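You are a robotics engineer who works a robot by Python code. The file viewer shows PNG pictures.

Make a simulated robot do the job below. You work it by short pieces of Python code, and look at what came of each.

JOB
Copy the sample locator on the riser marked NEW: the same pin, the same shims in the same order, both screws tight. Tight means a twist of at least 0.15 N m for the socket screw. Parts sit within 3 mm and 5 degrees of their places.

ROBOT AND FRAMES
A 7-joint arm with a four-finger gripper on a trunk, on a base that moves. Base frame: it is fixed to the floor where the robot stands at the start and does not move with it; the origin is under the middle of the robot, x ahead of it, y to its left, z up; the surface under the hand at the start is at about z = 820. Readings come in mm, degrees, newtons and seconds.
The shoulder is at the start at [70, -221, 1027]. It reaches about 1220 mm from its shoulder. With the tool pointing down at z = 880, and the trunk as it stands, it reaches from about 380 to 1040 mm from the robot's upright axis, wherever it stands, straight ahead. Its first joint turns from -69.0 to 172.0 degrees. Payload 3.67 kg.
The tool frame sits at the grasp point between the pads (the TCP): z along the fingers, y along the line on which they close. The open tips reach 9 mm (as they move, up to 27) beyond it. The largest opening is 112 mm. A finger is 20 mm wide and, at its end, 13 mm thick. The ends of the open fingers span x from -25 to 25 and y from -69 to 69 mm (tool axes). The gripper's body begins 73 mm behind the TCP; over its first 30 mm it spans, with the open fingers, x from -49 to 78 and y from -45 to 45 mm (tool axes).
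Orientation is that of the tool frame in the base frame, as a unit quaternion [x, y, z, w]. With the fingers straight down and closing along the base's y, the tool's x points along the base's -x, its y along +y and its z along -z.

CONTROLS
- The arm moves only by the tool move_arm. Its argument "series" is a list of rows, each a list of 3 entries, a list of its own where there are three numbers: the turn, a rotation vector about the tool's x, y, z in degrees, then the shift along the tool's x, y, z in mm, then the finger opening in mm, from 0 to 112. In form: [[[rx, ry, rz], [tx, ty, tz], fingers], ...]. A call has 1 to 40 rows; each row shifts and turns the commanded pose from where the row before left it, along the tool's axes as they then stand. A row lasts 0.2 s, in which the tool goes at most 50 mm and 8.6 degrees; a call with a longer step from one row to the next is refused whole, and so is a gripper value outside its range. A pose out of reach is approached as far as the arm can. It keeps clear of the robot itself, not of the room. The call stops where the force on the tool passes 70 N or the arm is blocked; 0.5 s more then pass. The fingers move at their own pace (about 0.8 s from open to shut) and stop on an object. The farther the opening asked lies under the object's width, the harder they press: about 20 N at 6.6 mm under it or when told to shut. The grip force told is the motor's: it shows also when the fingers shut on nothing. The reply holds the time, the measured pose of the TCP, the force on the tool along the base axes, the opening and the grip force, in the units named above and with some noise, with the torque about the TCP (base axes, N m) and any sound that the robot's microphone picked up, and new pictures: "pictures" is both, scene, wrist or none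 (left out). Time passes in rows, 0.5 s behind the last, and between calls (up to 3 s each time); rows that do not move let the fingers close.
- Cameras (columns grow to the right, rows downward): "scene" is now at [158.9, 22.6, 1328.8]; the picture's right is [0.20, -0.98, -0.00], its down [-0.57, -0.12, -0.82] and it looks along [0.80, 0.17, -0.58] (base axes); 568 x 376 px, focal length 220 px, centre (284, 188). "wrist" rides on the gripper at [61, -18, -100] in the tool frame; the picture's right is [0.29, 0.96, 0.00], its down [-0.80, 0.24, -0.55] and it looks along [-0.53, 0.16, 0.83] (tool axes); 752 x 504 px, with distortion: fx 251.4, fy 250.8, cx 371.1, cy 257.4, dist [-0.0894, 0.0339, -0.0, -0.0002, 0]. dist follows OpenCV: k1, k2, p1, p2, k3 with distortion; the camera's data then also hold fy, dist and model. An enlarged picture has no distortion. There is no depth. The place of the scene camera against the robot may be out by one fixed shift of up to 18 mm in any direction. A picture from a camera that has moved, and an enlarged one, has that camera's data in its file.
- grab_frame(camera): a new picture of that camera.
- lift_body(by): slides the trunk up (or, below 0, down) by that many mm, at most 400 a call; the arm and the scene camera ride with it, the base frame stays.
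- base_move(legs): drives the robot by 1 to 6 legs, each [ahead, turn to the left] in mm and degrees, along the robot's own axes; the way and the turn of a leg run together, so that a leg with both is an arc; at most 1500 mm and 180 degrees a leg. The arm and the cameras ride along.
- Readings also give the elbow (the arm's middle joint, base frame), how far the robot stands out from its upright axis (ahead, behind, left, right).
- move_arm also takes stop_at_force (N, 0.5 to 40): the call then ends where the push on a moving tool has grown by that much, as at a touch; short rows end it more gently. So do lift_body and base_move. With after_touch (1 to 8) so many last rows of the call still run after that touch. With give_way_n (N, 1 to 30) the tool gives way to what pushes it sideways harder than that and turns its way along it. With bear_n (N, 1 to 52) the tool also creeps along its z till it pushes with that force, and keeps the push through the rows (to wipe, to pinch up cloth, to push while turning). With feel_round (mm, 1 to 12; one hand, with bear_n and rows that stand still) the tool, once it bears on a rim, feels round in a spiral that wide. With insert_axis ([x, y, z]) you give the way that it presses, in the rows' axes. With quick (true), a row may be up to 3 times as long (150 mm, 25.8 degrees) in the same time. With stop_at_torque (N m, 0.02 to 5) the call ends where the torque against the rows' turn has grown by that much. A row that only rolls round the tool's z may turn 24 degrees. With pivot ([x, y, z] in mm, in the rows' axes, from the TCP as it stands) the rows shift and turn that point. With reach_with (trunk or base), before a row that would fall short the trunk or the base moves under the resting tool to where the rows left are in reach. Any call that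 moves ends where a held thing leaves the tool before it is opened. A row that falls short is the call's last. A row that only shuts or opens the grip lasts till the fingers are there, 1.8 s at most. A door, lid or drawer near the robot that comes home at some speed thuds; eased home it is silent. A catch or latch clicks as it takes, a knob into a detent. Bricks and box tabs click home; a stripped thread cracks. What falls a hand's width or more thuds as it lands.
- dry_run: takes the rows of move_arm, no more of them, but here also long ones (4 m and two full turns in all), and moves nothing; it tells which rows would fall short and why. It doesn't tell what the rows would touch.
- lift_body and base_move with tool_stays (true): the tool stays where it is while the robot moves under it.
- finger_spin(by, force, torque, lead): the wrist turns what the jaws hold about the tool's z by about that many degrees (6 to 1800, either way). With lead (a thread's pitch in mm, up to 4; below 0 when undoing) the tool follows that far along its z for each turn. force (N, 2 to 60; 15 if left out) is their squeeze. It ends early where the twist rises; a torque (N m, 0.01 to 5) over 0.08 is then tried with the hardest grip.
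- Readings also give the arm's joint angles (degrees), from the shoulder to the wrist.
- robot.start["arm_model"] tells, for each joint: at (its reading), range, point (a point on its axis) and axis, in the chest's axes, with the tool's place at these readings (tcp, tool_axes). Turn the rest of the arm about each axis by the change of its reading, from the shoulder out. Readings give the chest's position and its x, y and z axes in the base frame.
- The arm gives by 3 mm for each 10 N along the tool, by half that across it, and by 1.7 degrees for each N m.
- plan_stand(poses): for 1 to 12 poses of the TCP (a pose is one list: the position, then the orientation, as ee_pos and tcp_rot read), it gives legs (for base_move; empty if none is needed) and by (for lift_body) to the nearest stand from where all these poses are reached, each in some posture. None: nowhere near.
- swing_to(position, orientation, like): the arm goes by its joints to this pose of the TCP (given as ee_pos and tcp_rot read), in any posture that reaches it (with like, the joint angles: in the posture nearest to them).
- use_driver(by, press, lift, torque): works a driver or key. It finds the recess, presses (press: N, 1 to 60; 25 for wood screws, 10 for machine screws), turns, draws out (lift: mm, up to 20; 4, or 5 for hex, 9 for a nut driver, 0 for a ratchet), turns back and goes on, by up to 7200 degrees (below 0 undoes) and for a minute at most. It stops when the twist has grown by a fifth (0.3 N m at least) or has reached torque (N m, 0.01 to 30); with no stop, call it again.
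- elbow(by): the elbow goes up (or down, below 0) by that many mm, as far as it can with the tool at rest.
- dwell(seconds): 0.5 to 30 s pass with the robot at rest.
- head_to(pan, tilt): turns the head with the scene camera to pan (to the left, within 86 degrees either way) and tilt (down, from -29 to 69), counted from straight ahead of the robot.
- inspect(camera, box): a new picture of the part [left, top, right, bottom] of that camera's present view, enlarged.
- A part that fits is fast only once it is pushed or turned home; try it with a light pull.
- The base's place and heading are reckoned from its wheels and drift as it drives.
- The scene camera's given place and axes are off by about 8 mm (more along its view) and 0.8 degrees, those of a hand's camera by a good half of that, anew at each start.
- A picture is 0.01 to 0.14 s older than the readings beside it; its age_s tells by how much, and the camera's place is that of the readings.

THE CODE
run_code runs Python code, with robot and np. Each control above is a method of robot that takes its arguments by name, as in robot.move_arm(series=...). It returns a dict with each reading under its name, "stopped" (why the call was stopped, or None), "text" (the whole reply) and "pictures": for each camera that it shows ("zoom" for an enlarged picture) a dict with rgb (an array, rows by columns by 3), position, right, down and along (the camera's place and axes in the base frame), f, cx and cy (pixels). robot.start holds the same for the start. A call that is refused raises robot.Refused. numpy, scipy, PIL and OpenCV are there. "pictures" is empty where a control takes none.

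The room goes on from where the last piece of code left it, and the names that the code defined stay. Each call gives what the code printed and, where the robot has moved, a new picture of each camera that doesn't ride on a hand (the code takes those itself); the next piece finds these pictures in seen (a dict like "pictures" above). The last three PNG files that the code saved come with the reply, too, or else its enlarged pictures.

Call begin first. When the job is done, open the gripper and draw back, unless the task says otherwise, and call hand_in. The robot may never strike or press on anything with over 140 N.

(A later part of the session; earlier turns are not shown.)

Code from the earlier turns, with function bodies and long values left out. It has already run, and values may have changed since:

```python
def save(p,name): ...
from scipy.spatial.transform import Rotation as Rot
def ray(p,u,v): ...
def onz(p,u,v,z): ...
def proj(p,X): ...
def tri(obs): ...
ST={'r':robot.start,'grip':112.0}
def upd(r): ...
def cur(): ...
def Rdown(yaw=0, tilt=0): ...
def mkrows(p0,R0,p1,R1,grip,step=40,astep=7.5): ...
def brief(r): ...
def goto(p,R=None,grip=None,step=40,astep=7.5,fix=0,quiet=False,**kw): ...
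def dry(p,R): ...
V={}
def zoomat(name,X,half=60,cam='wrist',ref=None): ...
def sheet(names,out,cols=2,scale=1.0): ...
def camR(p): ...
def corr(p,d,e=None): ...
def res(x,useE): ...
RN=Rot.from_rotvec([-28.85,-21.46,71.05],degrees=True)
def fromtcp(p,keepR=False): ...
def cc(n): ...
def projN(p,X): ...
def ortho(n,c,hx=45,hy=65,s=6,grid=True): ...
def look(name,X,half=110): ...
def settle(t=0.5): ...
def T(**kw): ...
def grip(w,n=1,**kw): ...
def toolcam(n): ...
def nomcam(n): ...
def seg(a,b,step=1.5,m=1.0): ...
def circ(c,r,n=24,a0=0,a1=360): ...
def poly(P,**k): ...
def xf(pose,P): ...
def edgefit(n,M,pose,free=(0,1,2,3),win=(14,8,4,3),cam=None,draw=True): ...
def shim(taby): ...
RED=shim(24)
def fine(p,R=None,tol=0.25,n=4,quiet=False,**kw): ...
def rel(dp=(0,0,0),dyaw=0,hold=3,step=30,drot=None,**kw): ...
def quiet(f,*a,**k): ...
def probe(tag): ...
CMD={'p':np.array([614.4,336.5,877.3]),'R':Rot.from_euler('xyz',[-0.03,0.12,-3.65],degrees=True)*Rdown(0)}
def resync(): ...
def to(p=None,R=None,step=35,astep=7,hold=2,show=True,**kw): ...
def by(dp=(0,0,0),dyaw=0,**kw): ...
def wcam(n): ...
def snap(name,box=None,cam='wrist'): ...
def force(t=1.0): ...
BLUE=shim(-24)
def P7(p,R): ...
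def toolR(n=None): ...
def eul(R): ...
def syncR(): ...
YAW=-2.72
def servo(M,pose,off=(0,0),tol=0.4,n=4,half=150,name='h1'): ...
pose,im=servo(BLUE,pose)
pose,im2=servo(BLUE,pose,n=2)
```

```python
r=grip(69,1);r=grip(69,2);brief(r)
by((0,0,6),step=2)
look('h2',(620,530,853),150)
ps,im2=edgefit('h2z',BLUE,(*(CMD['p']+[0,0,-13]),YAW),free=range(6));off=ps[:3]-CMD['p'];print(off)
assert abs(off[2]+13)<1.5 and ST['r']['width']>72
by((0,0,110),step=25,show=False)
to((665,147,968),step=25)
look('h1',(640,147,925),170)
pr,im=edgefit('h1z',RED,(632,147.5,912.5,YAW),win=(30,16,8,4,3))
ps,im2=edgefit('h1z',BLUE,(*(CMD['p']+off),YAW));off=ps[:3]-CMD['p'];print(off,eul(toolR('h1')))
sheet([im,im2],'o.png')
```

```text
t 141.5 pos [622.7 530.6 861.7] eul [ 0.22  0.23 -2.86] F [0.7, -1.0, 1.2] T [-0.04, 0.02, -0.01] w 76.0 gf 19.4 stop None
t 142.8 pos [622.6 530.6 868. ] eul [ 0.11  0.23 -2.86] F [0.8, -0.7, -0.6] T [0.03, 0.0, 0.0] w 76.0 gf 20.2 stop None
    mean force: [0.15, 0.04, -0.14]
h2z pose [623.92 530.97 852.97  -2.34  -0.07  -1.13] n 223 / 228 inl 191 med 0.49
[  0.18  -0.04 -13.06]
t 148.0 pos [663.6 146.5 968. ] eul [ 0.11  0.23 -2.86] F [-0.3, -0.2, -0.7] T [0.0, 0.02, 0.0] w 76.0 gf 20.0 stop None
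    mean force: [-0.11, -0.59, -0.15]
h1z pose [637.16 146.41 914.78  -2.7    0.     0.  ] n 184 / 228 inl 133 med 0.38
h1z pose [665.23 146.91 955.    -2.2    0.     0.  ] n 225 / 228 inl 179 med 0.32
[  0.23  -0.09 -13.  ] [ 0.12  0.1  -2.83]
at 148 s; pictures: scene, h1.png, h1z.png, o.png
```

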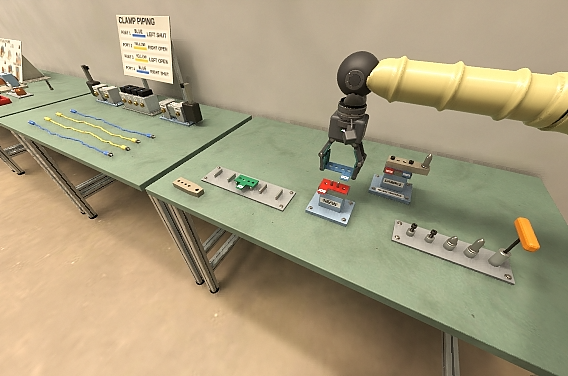

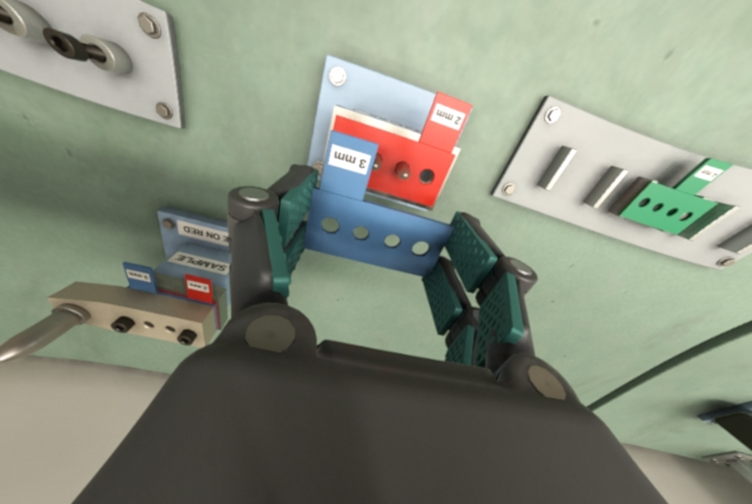

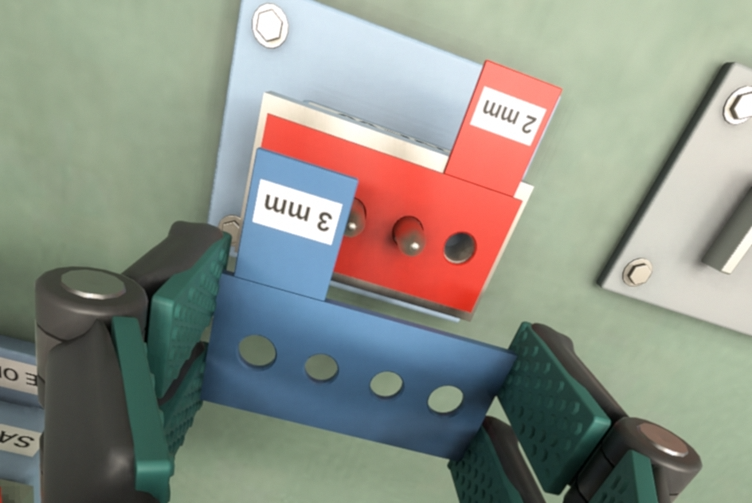

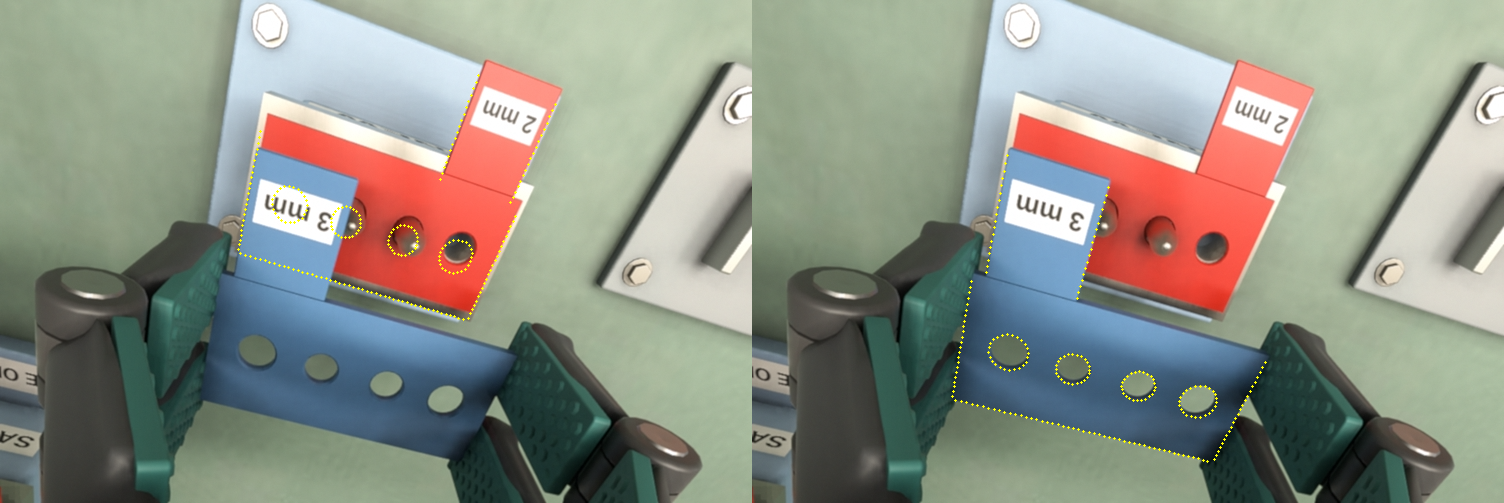

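```python
# frame: riser top centre
RV=np.vstack([seg((-22,-40,0),(-22,10,0)),seg((-22,-40,0),(-5,-40,0)),seg((-22,40,0),(15,40,0)),
  seg((-18,-38,2),(-18,12,2)),seg((-18,38,2),(18,38,2)),seg((-18,13,2),(-46,13,2)),seg((-18,35,2),(-46,35,2)),seg((-46,13,2),(-46,35,2)),circ((0,26,2),5)])
pr,im=edgefit('h1z',RV,(634.5,147.3,910.8,YAW),win=(10,6,4,3))
sheet([im],'o.png')
```

```text
h1z pose [634.62 147.02 911.07  -2.89   0.     0.  ] n 198 / 198 inl 182 med 0.46
at 148 s; pictures: o.png
```

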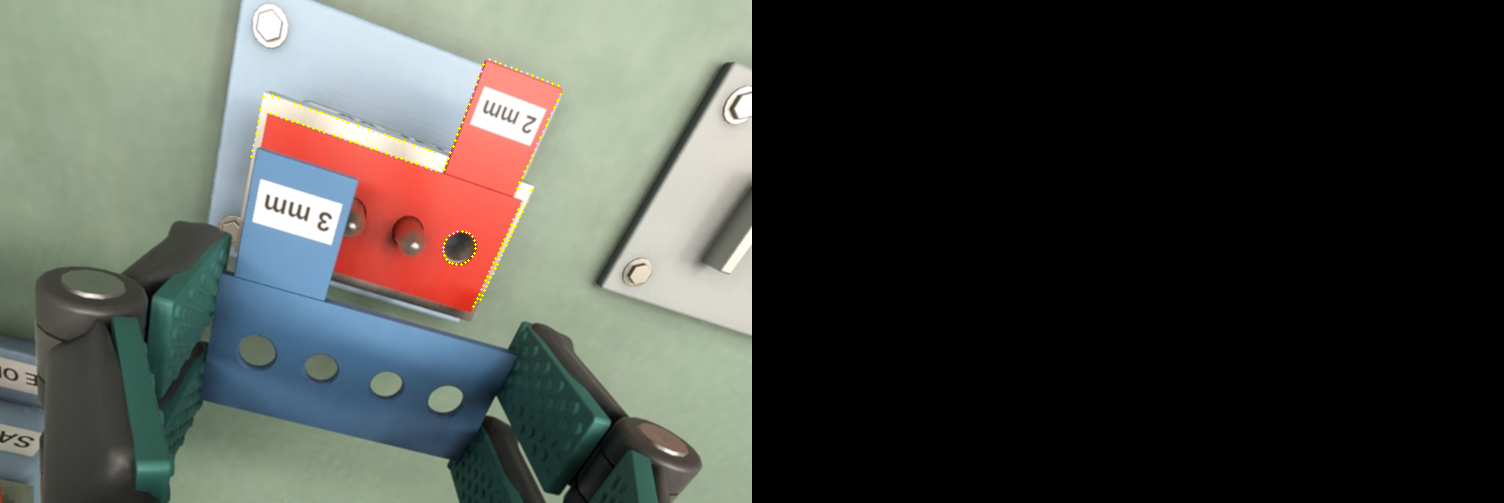

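```python
to((634.0,147.3,968),Rot.from_euler('z',-0.6,degrees=True)*CMD['R'],show=False)
to((634.0,147.3,951),step=8)
RV2=np.vstack([seg((-22,-10,0),(-22,10,0)),seg((-22,40,0),(-10,40,0)),seg((-18,-10,2),(-18,12,2)),seg((-18,13,2),(-46,13,2)),seg((-18,35,2),(-46,35,2)),seg((-46,13,2),(-46,35,2)),seg((-18,38,2),(-8,38,2))])
look('h1',(628,147,925),150)
pr2,im=edgefit('h1z',RV2,pr[:4],free=(0,1),win=(8,4,3))
ps,im2=edgefit('h1z',BLUE,(*(CMD['p']+off),YAW));print(ps[:3]-CMD['p'])
sheet([im,im2],'o.png')
```

```text
t 150.4 pos [631.4 147.  951.8] eul [ 0.11  0.23 -3.32] F [0.0, 0.0, -0.8] T [0.0, -0.02, 0.01] w 76.0 gf 19.4 stop None
    mean force: [0.25, -0.29, -0.19]
h1z pose [635.46 147.72 911.07  -2.89   0.     0.  ] n 89 / 90 inl 84 med 0.29
h1z pose [634.27 147.2  938.05  -2.76   0.     0.  ] n 223 / 228 inl 177 med 0.48
[  0.27  -0.1  -12.95]
at 150 s; pictures: scene, h1.png, h1z.png, o.png
```

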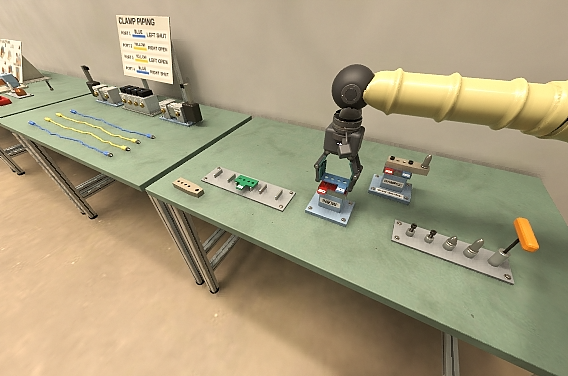

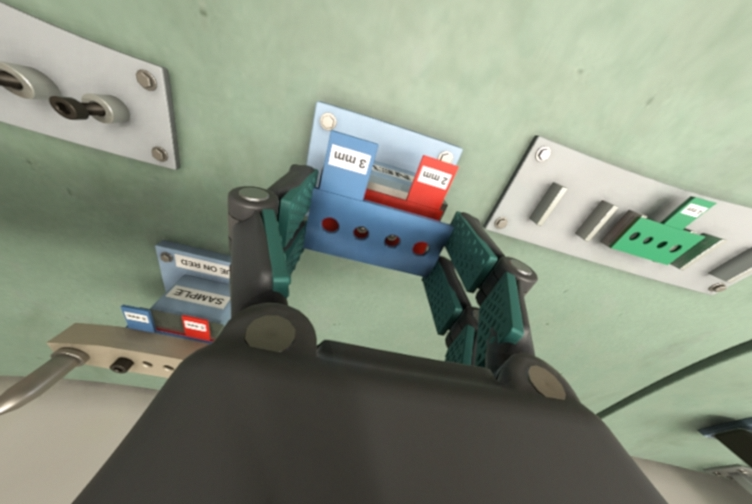

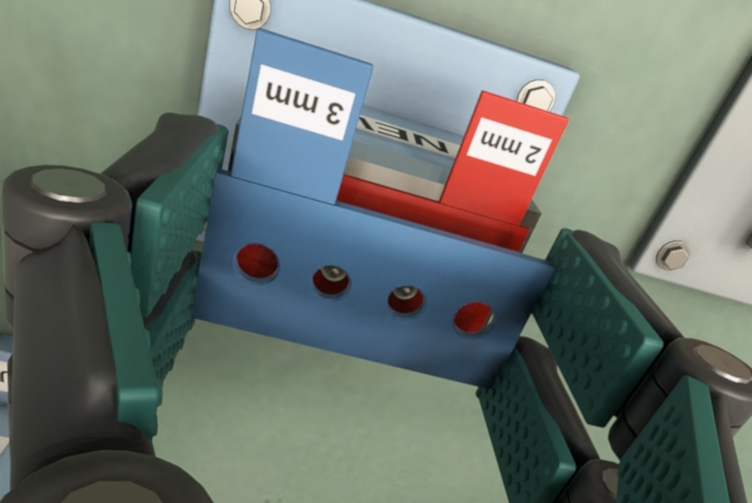

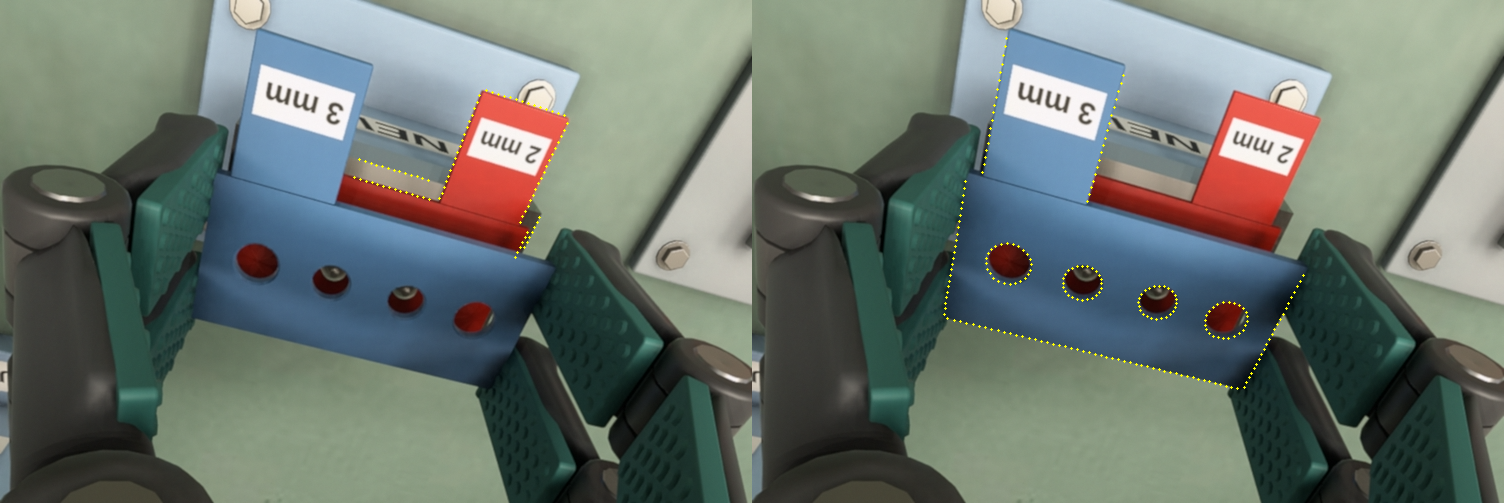

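```python
by((0.7,0.4,0),show=False)
r=by((0,0,-9),step=2,stop_at_force=4)
look('h1',(630,147,925),110)
if not r['stopped']: r=by((0,0,-8),step=1,stop_at_force=4)
force()
look('h2',(630,147,920),110)
sheet(['h1z','h2z'],'o.png')
```

```text
t 152.7 pos [631.7 146.3 942.6] eul [ 0.22  0.24 -3.32] F [0.3, -0.3, -1.6] T [0.01, -0.02, 0.0] w 76.0 gf 19.8 stop None
    mean force: [0.41, 0.16, -0.35]
t 154.9 pos [633.  146.7 935.4] eul [ 0.22  0.24 -3.32] F [-1.2, 1.6, 0.9] T [0.02, 0.02, 0.02] w 76.0 gf 19.5 stop None
    mean force: [-0.69, 1.93, 0.47]
mean F [-1.09, 1.53, -0.29] T [0.01, 0.05, 0.02] pos [633.0, 146.7, 935.4]
at 156 s; pictures: scene, h2.png, h2z.png, o.png
```

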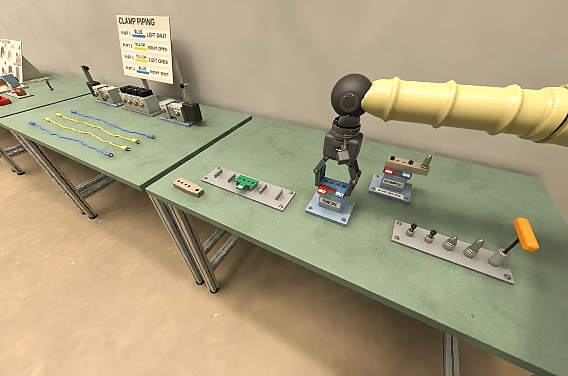

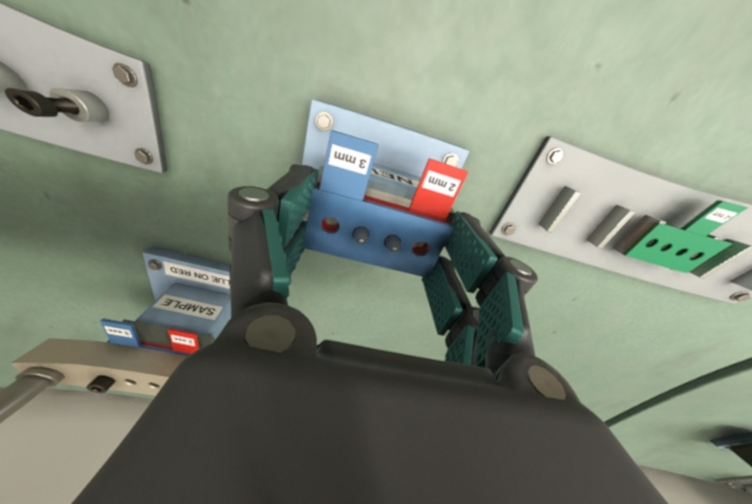

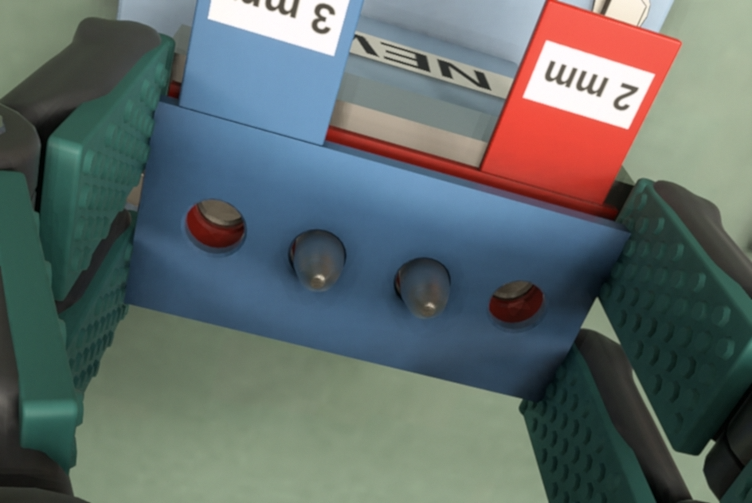

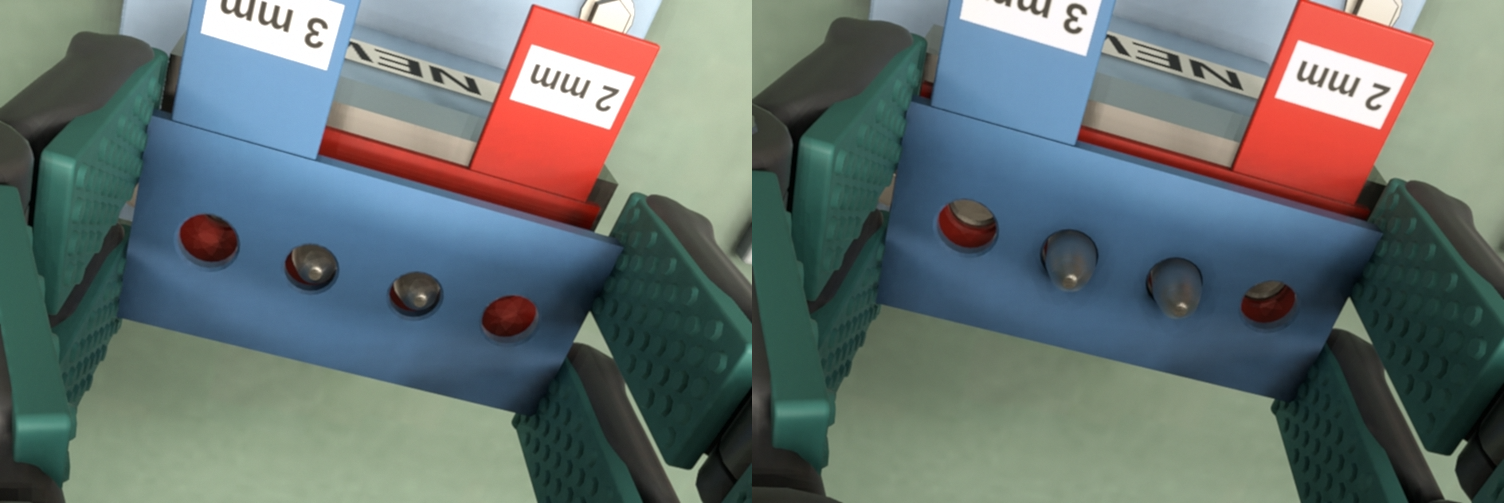

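```python
r=by((-0.2,0.3,-4),step=0.8,stop_at_force=3)
force()
r=grip(84,3);brief(r)
by((0,0,35),step=12)
look('h2',(632,147,915),120)
ps,im2=edgefit('h2z',BLUE,(634,147,916,YAW),free=range(6))
zoomat('hz',(625,147,910),48,cam='scene')
sheet([im2,'hz'],'o.png')
```

```text
t 157.5 pos [632.  147.4 933.6] eul [ 0.22  0.24 -3.32] F [-0.6, 2.0, 0.1] T [0.03, -0.02, 0.0] w 76.0 gf 19.7 stop stopped in row 5: the force on the tool changed by as much as was asked; the commanded pose now lies on the row's line, as far along as the tool got
mean F [-0.1, 0.27, -0.1] T [0.0, -0.01, -0.03] pos [632.2, 148.7, 934.6]
t 159.6 pos [630.3 147.4 932.9] eul [ 0.22  0.24 -3.32] F [0.7, 0.3, -0.3] T [-0.04, 0.01, 0.03] w 84.4 gf 0.0 stop None
t 160.6 pos [631.1 147.  968.4] eul [ 0.22  0.24 -3.32] F [0.5, 0.4, -0.4] T [0.02, -0.02, 0.01] w 84.4 gf 0.1 stop None
    mean force: [0.21, -0.13, 0.54]
h2z pose [631.9  147.5  916.59  -3.09  -0.14  -1.65] n 214 / 228 inl 189 med 0.28
at 161 s; pictures: scene, h2z.png, hz.png, o.png
```

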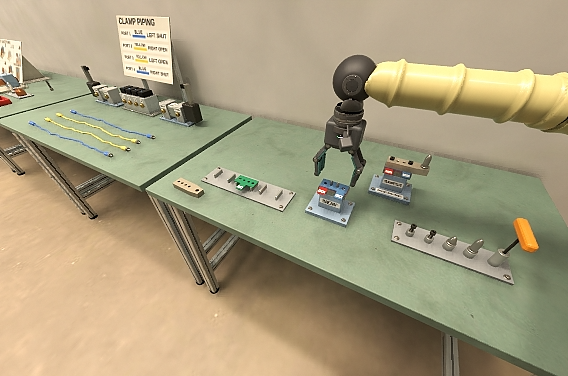

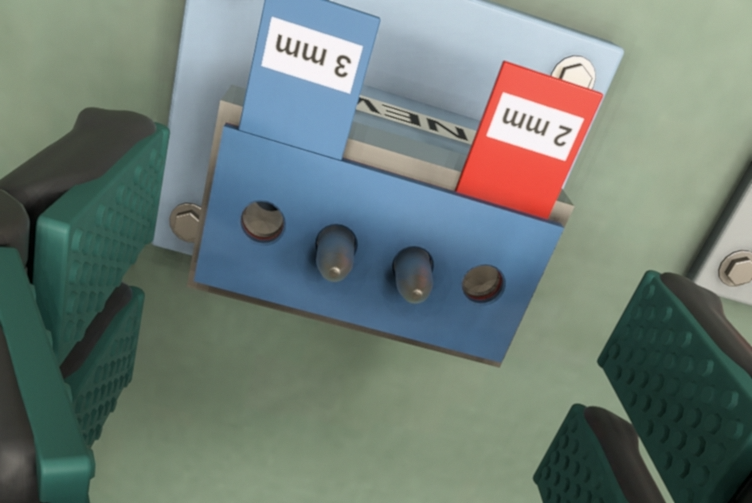

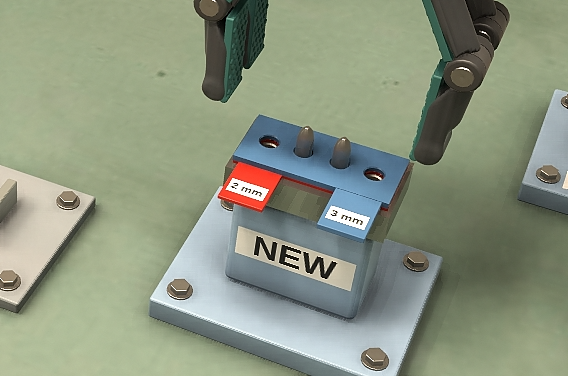

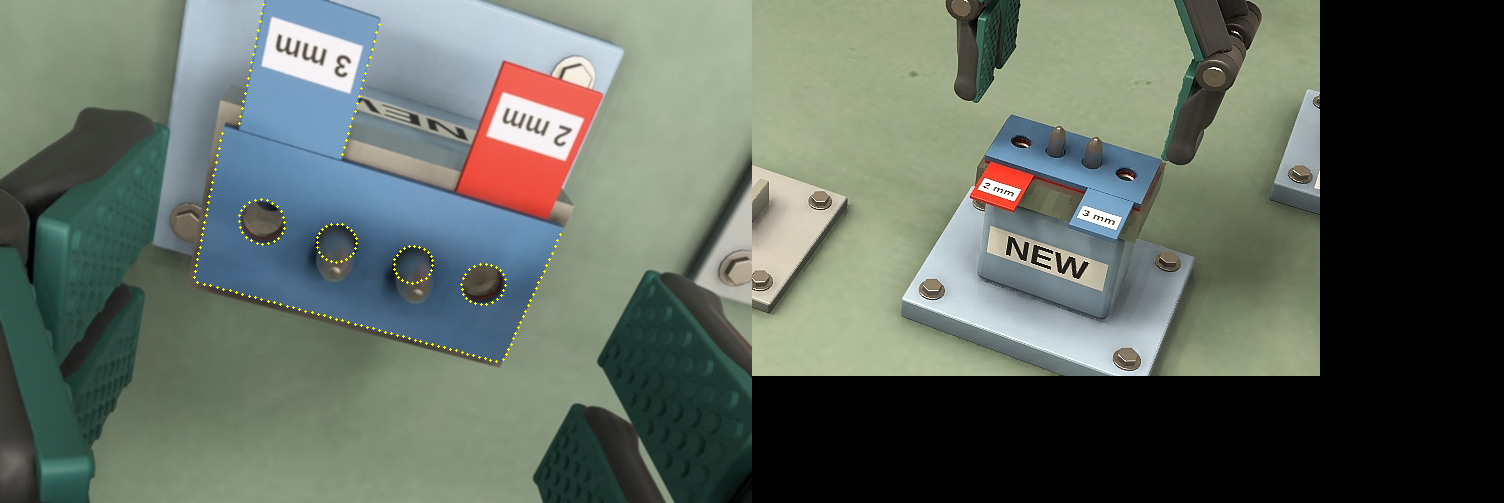

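```python
syncR()
to((600,300,1000),Rdown(-30),show=False)
print(dry((530,625,930),Rdown(-90)))
to((530,615,930),Rdown(-90))
look('h1',(528,615,840),170)
sheet([ortho('h1z',(528,615,840),45,80,s=6)],'o.png',cols=1)
```

```text
every row is in reach
t 165.9 pos [532.  616.1 927.8] eul [ -0.24  -0.24 -90.  ] F [-0.6, 1.2, 0.2] T [-0.01, 0.0, 0.04] w 84.4 gf 0.1 stop None
    mean force: [0.04, 0.61, -0.14]
at 166 s; pictures: scene, h1.png, h1z.png, o.png
```

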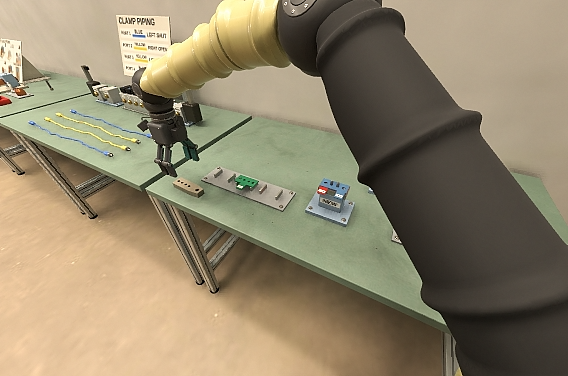

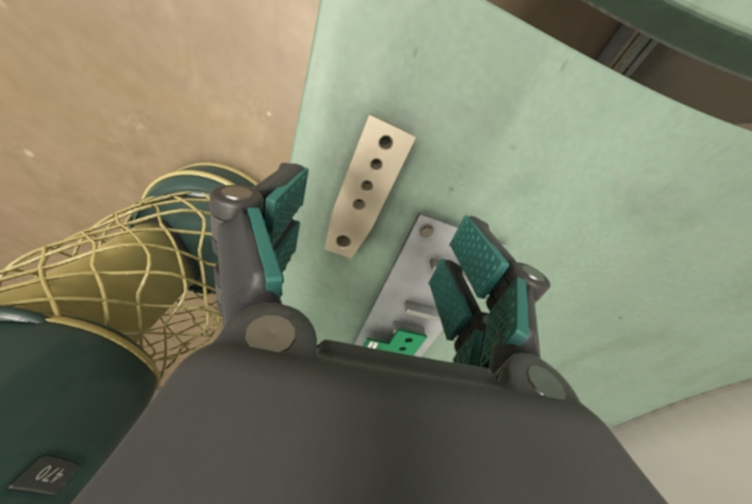

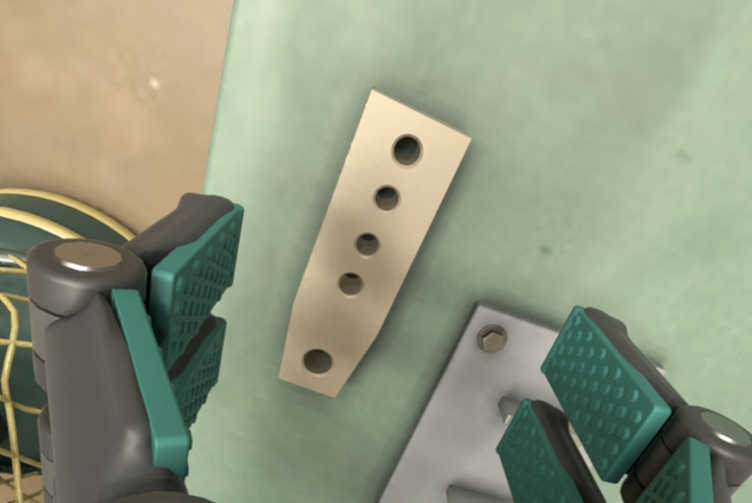

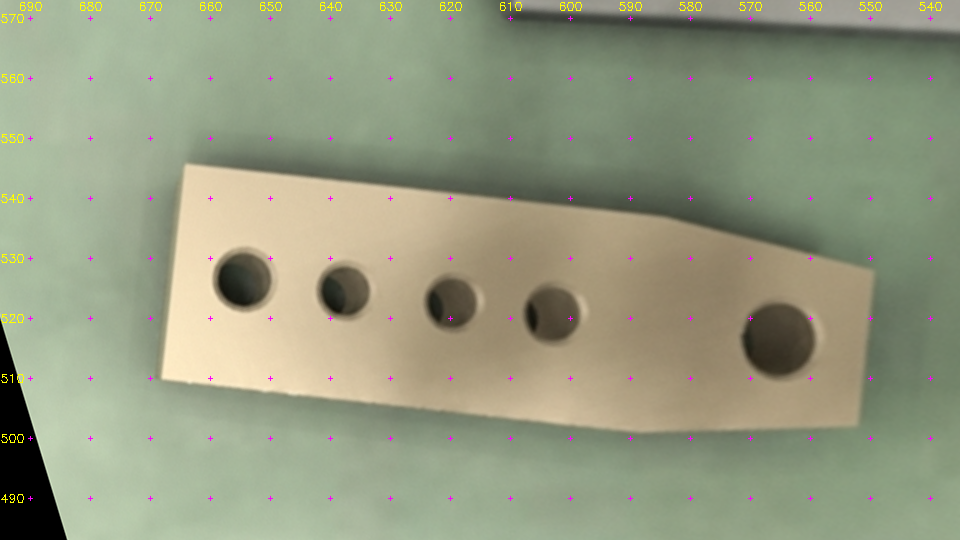

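```python
BLOCK=poly([(18,38,0),(-18,38,0),(-18,-42,0),(-13,-78,0),(13,-78,0),(18,-42,0)])
pb,im=edgefit('h1z',BLOCK,(523.6,628.8,840,-6.4))
def boff(yaw,d): return Rot.from_euler('z',yaw,degrees=True).apply([0,d,0])[:2]
grip(56,1)
o=boff(pb[3],-12)
to((*(pb[:2]+o),885),Rdown(-90+pb[3]),step=15)
pb,im2=servo(BLOCK,pb,off=o,half=170,tol=0.6)
sheet([im,im2],'o.png')
```

```text
h1z pose [522.39 626.53 844.53  -6.3    0.     0.  ] n 192 / 192 inl 192 med 0.01
!! reading off cmd by [ 9.63 -0.5  26.6 ]
t 167.4 pos [530.7 614.1 911.6] eul [ -0.4   -0.25 -92.35] F [0.2, 0.5, 0.4] T [0.05, 0.0, 0.02] w 56.4 gf 0.1 stop None
    out of reach, approached as far as the arm can: row 2 (row 2: the arm would meet the robot's body; short by 7.0 mm and 1.0 degrees)
h1z pose [525.11 630.37 872.63  -6.48   0.     0.  ] n 64 / 192 inl 41 med 0.75
!! reading off cmd by [ 7.91 -0.35 28.2 ]
h1z pose [528.38 631.52 868.22  -2.81   0.     0.  ] n 72 / 192 inl 52 med 0.51
!! reading off cmd by [ 7.64  0.31 26.4 ]
h1z pose [528.57 632.4  872.25  -2.89   0.     0.  ] n 71 / 192 inl 45 med 0.27
!! reading off cmd by [ 7.04  0.23 25.2 ]
h1z pose [528.05 632.78 875.12  -2.89   0.     0.  ] n 66 / 192 inl 46 med 0.37
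!! reading off cmd by [ 7.57 -0.15 25.2 ]
  resid [-0.52  0.38] rel z -9.880450858965787 eul [ -0.22  -0.27 -92.35]
at 170 s; pictures: scene, h1.png, h1z.png, o.png
```

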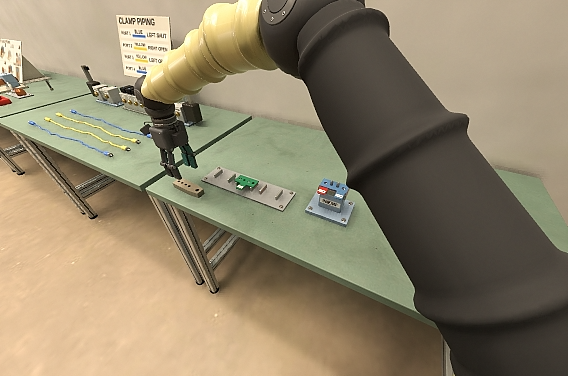

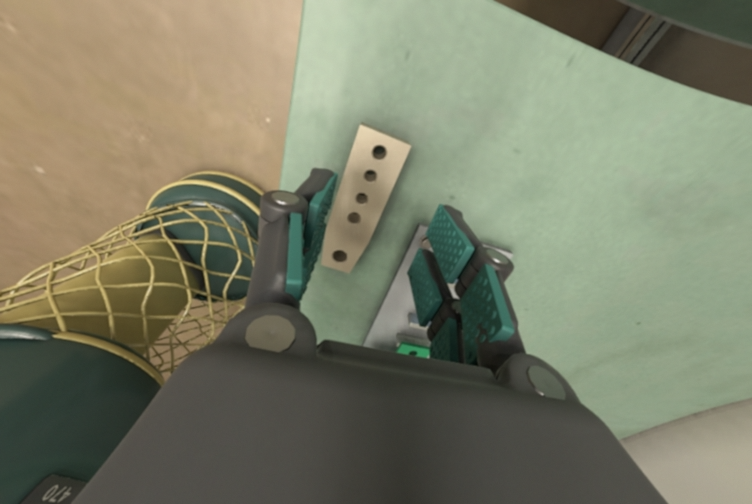

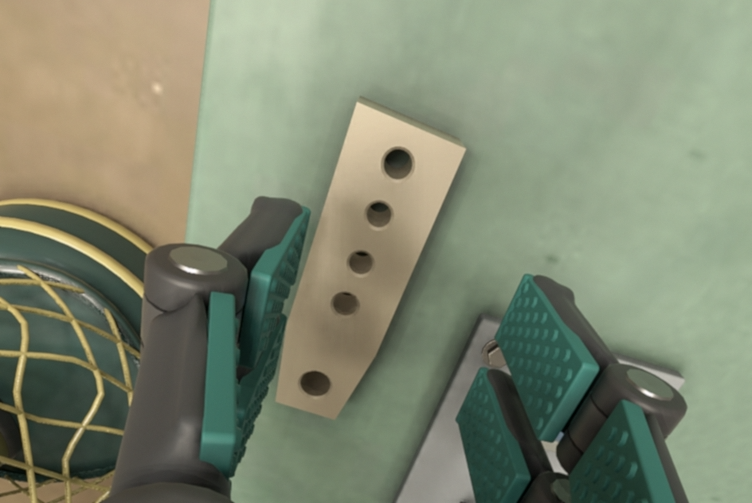

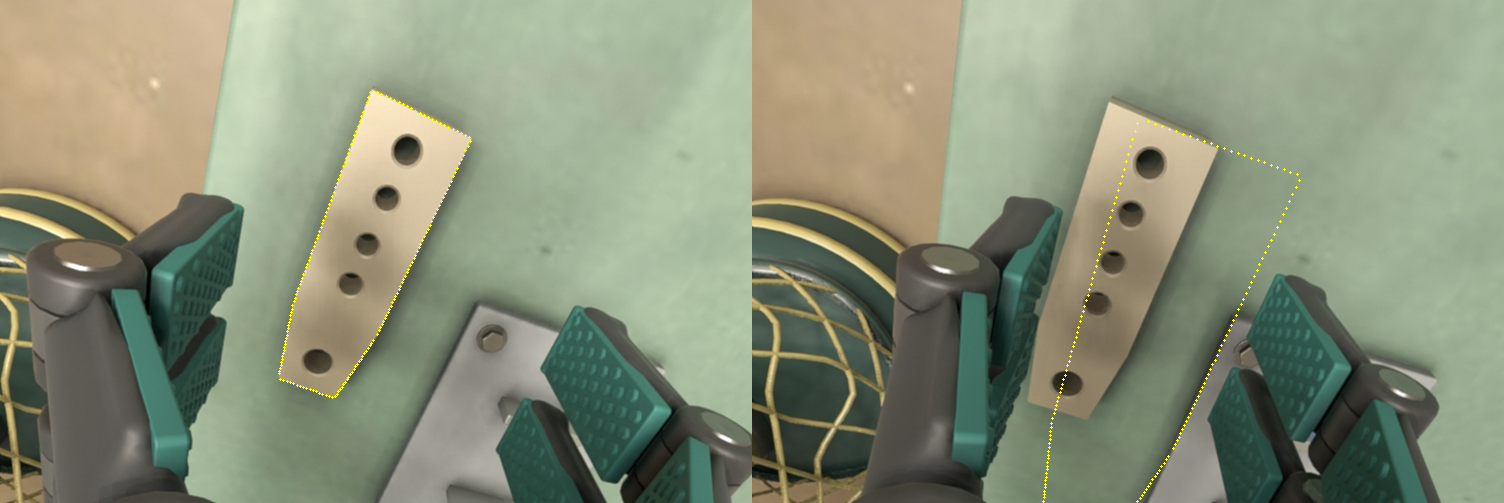

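```python
_to0=to
def to(p=None,R=None,**kw):
    r=_to0(p,R,**kw)
    if 'out of reach' in r['text']:
        print([l for l in r['text'].split('\n') if 'out of reach' in l]);resync();raise RuntimeError('short')
    return r
resync()
to((660,400,1040),Rdown(-90))
r=upd(robot.base_move(legs=[[0,14]]));print(r['text'])
settle(1);resync();syncR()
robot.head_to(pan=-10,tilt=40)
for p,y in [((520,615,845),-97),((633,141,940),-93)]:
    print(p,y,dry(p,Rdown(y))[:150])
```

```text
t 172.8 pos [ 659.3  399.9 1043.4] eul [  0.24   0.08 -90.32] F [0.3, 0.2, -0.3] T [-0.04, -0.05, 0.04] w 56.4 gf 0.1 stop None
    mean force: [0.8, -0.83, -0.13]
t: 174.3
ee_pos: [537.6, 552.5, 1042.0]
tcp_rot: [0.611, 0.791, 0.002, 0.001]
ft_force: [0.1, 0.8, -0.5]
ft_torque: [0.01, -0.02, 0.03]
width: 56.4
gripper_force: 0.0
joint angles: [142.0, -0.2, 37.9, 82.8, -24.2, -67.2, 155.7]
elbow: [445.2, 106.3, 1419.3]
trunk travel left (down, up): [-474.0, 366.0]
robot x, y, heading: [0.6, -0.2, 39.1]
stands out: [830.0, 280.0, 300.0, 301.0]
chest position: [0.4, 0.9, 1025.7]
chest axes: [[0.7787, 0.6274, -0.0003], [-0.6274, 0.7787, -0.0001], [0.0001, 0.0003, 1.0]]
head pan, tilt: [0.1, 40.1]
(520, 615, 845) -97 every row is in reach
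(633, 141, 940) -93 every row is in reach
at 176 s; pictures: scene
```

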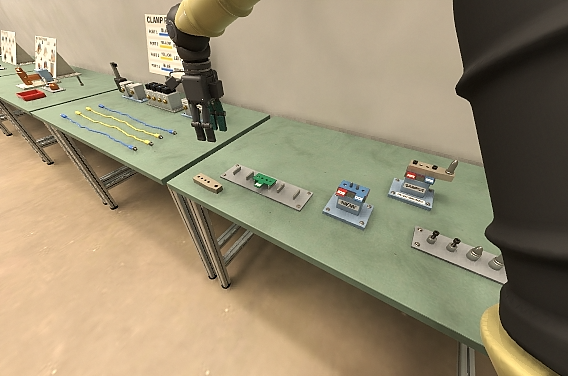

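```python
to((519,617,920),Rdown(-96))
print(ST['r']['joint angles'],[l for l in ST['r']['text'].split('\n') if 'allow' in l])
look('h1',(519,617,843),170)
pb,im=edgefit('h1z',BLOCK,(519,630,843.5,-6),win=(35,20,10,5,3))
sheet([im],'o.png',cols=1)
```

```text
t 178.3 pos [518.  616.6 919.7] eul [  0.16   0.01 -96.16] F [-0.6, 0.7, -0.3] T [-0.04, 0.0, 0.01] w 56.4 gf 0.0 stop None
    mean force: [-0.13, 0.5, -0.2]
[135.7, -12.1, 29.7, 78.6, -14.9, -57.9, 172.5] ["joints allow a turn about the tool's z of: [0.0, -360.0]"]
h1z pose [522.19 630.56 842.52  -5.93   0.     0.  ] n 192 / 192 inl 192 med 0.23
at 178 s; pictures: scene, h1.png, h1z.png, o.png
```

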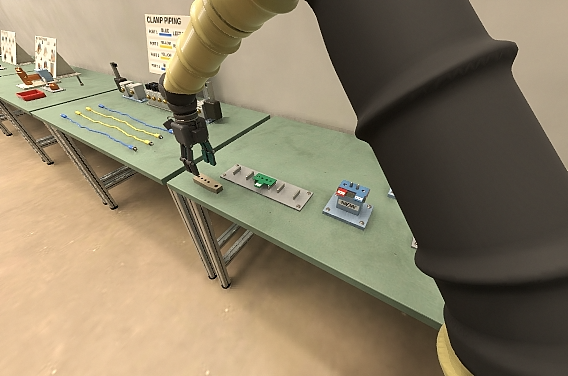

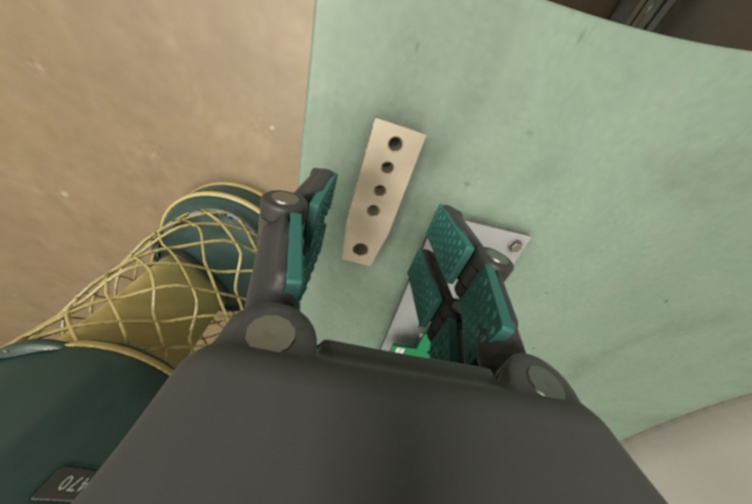

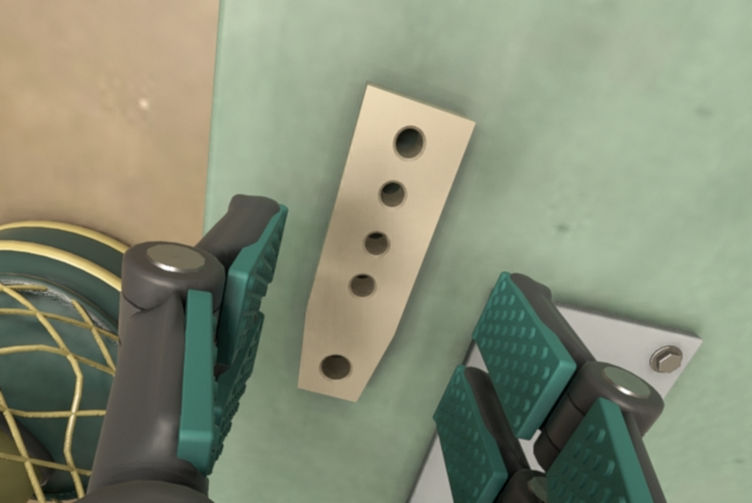

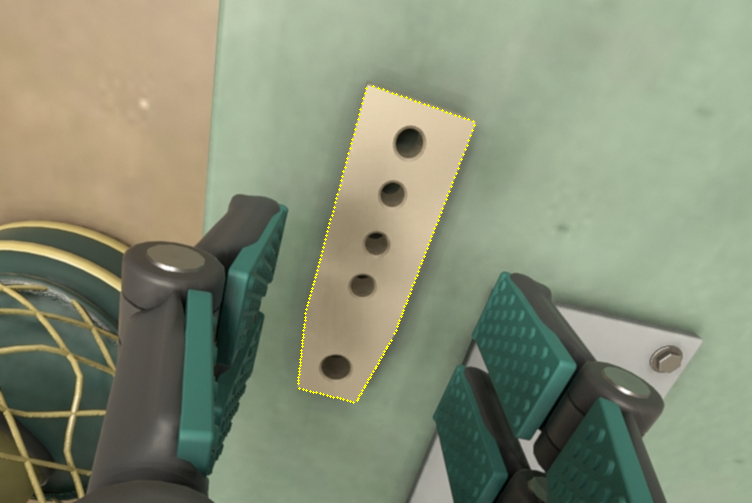

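```python
o=boff(pb[3],-12)
print(dry((*(pb[:2]+o),852),Rdown(-90+pb[3])))
to((*(pb[:2]+o),878),Rdown(-90+pb[3]),step=15)
pb,im=servo(BLOCK,pb,off=o,half=170,tol=0.6)
to((*CMD['p'][:2],pb[2]+10.3),step=5,stop_at_force=5)
pb,im2=servo(BLOCK,pb,off=o,half=170,tol=0.6,n=2)
print(ST['r']['joint angles'])
sheet([im,im2],'o.png')
```

```text
every row is in reach
t 179.6 pos [521.5 619.6 874.8] eul [  0.16   0.01 -96.16] F [-0.1, 0.1, -0.1] T [-0.04, 0.01, 0.02] w 56.4 gf 0.0 stop None
    mean force: [-0.23, -0.11, -0.29]
h1z pose [521.62 629.6  844.17  -5.91   0.     0.  ] n 192 / 192 inl 187 med 0.24
h1z pose [521.78 630.15 843.59  -5.95   0.     0.  ] n 192 / 192 inl 192 med 0.25
  resid [0.16 0.55] rel z -34.405007204896606 eul [  0.2   -0.01 -96.08]
t 181.8 pos [519.5 618.8 853.3] eul [  0.16   0.01 -96.16] F [-1.5, -0.2, -0.1] T [0.04, 0.01, 0.01] w 56.4 gf 0.1 stop None
    mean force: [-0.11, -0.12, 0.09]
h1z pose [521.38 630.19 842.29  -5.94   0.     0.  ] n 190 / 192 inl 188 med 0.23
h1z pose [522.22 630.35 842.62  -5.9    0.     0.  ] n 191 / 192 inl 188 med 0.24
  resid [0.84 0.16] rel z -11.275912271938637 eul [  0.18  -0.   -96.03]
[131.9, -14.0, 27.1, 79.3, -14.4, -52.8, 172.0]
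at 183 s; pictures: scene, h1.png, h1z.png, o.png
```

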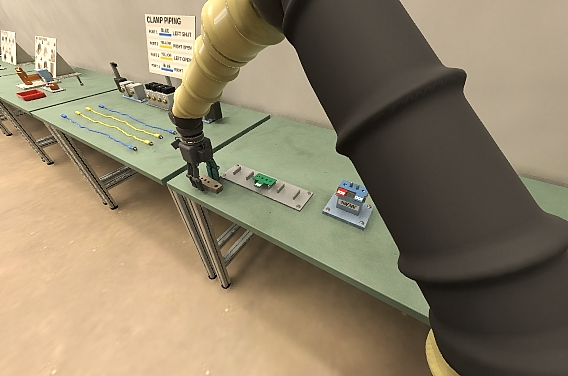

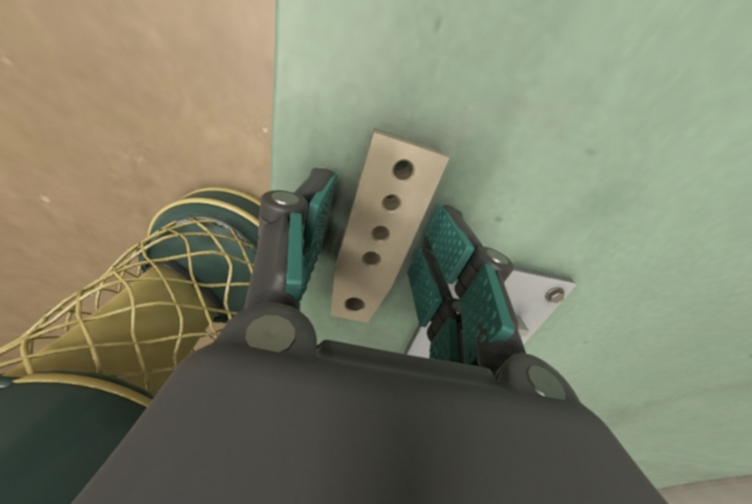

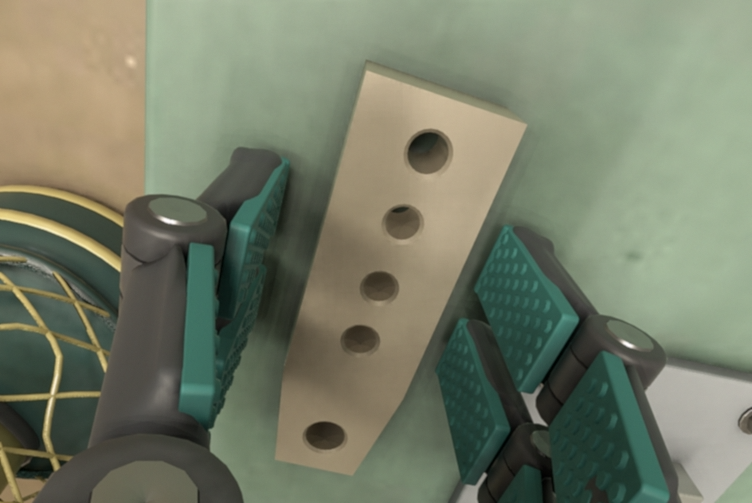

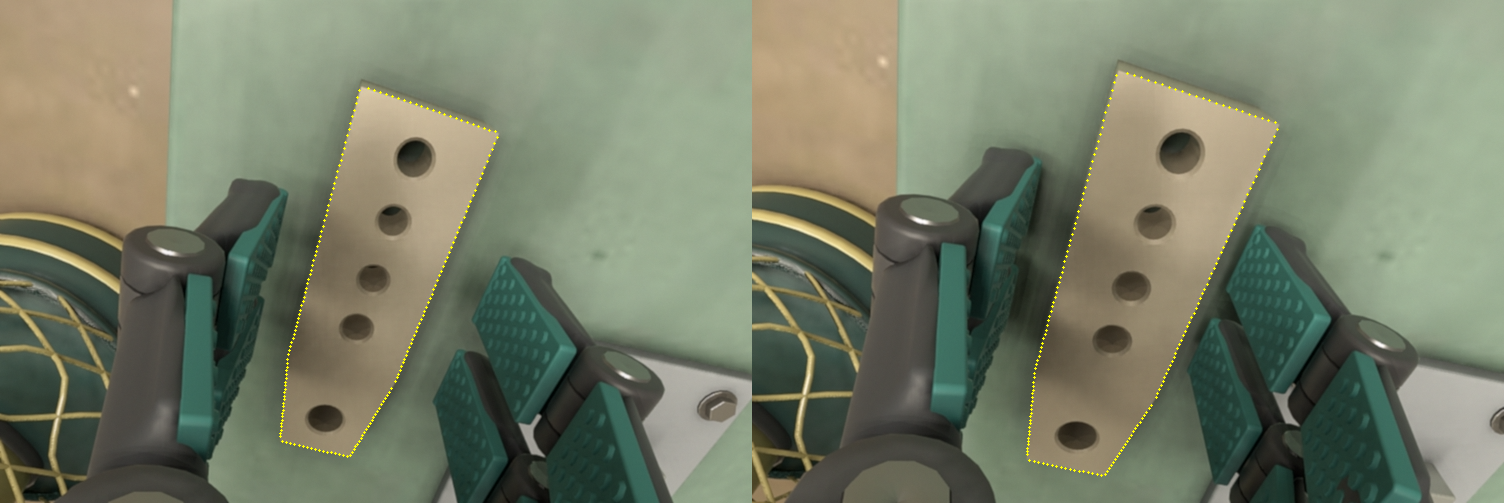

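```python
r=grip(38,1);r=grip(26,1);r=grip(26,2);brief(r)
by((0,0,10),step=3)
look('h2',(*pb[:2],pb[2]+10),170)
ps,im2=edgefit('h2z',BLOCK,(*pb[:2],pb[2]+10,pb[3]),free=range(6));print(ps[:3]-CMD['p'])
force()
sheet([im2],'o.png',cols=1)
```

```text
t 184.9 pos [518.9 618.7 853.1] eul [  0.08   0.09 -96.16] F [0.1, -0.3, -0.4] T [-0.18, 0.12, -0.06] w 36.0 gf 19.2 stop None
t 186.2 pos [521.6 619.5 863.5] eul [  0.08   0.09 -96.16] F [-0.4, 0.5, -4.8] T [-0.01, 0.0, 0.0] w 36.0 gf 19.4 stop None
    mean force: [0.05, 0.0, -5.25]
h2z pose [522.03 629.79 852.49  -5.83   0.37   0.37] n 192 / 192 inl 175 med 0.26
[  1.04  11.38 -11.4 ]
mean F [-0.17, -0.07, -5.51] T [0.04, -0.01, -0.04] pos [521.8, 619.5, 863.3]
at 187 s; pictures: scene, h2.png, h2z.png, o.png
```

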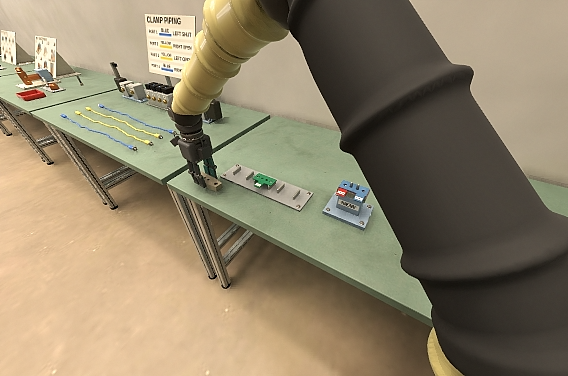

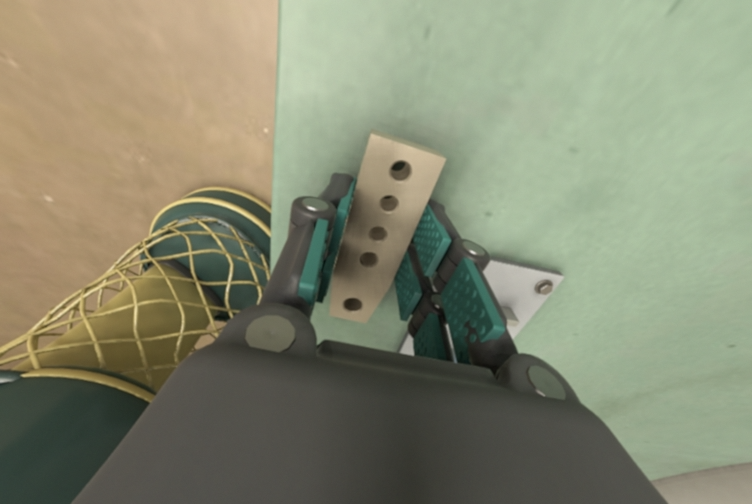

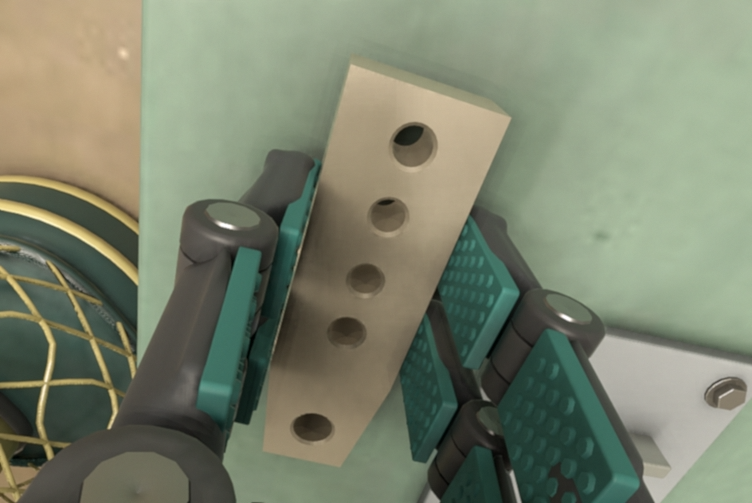

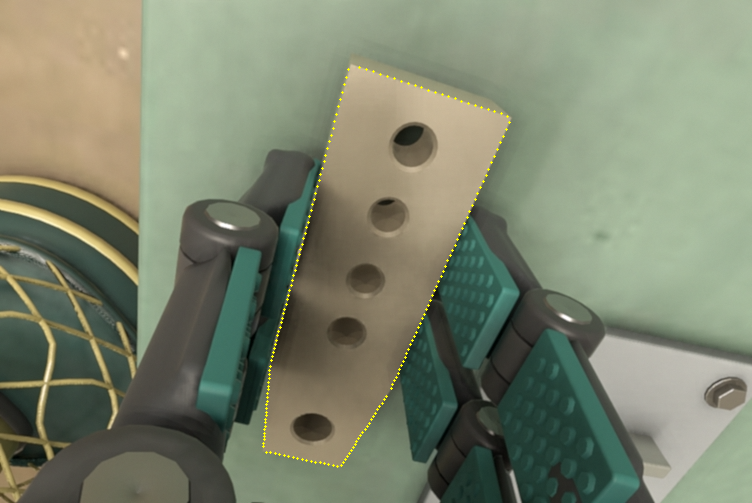

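```python
by((0,0,125),step=20,show=False)
to((632,75,985),Rdown(-92.5),step=22)
print(ST['r']['joint angles'])
look('h1',(632,130,930),200)
ps,im2=edgefit('h1z',BLOCK,(*(CMD['p']+[0.4,11.4,-11.4]),-2.4));off=ps[:3]-CMD['p'];print(off,eul(toolR('h1')))
sheet([im2,ortho('h1z',(632,150,916),45,60)],'o.png')
```

```text
t 196.0 pos [633.2  74.2 986.4] eul [  0.32   0.17 -92.59] F [-0.5, 0.4, -0.6] T [-0.04, 0.0, -0.05] w 26.4 gf 0.1 stop None
    mean force: [0.03, -0.38, 0.17]
[169.8, 47.7, 15.3, 126.6, -54.3, -67.6, 170.6]
h1z pose [633.13  82.21 973.28  -6.91   0.     0.  ] n 71 / 192 inl 37 med 1.07
[  1.13   7.21 -11.72] [  0.31   0.19 -92.54]
at 196 s; pictures: scene, h1.png, h1z.png, o.png
```

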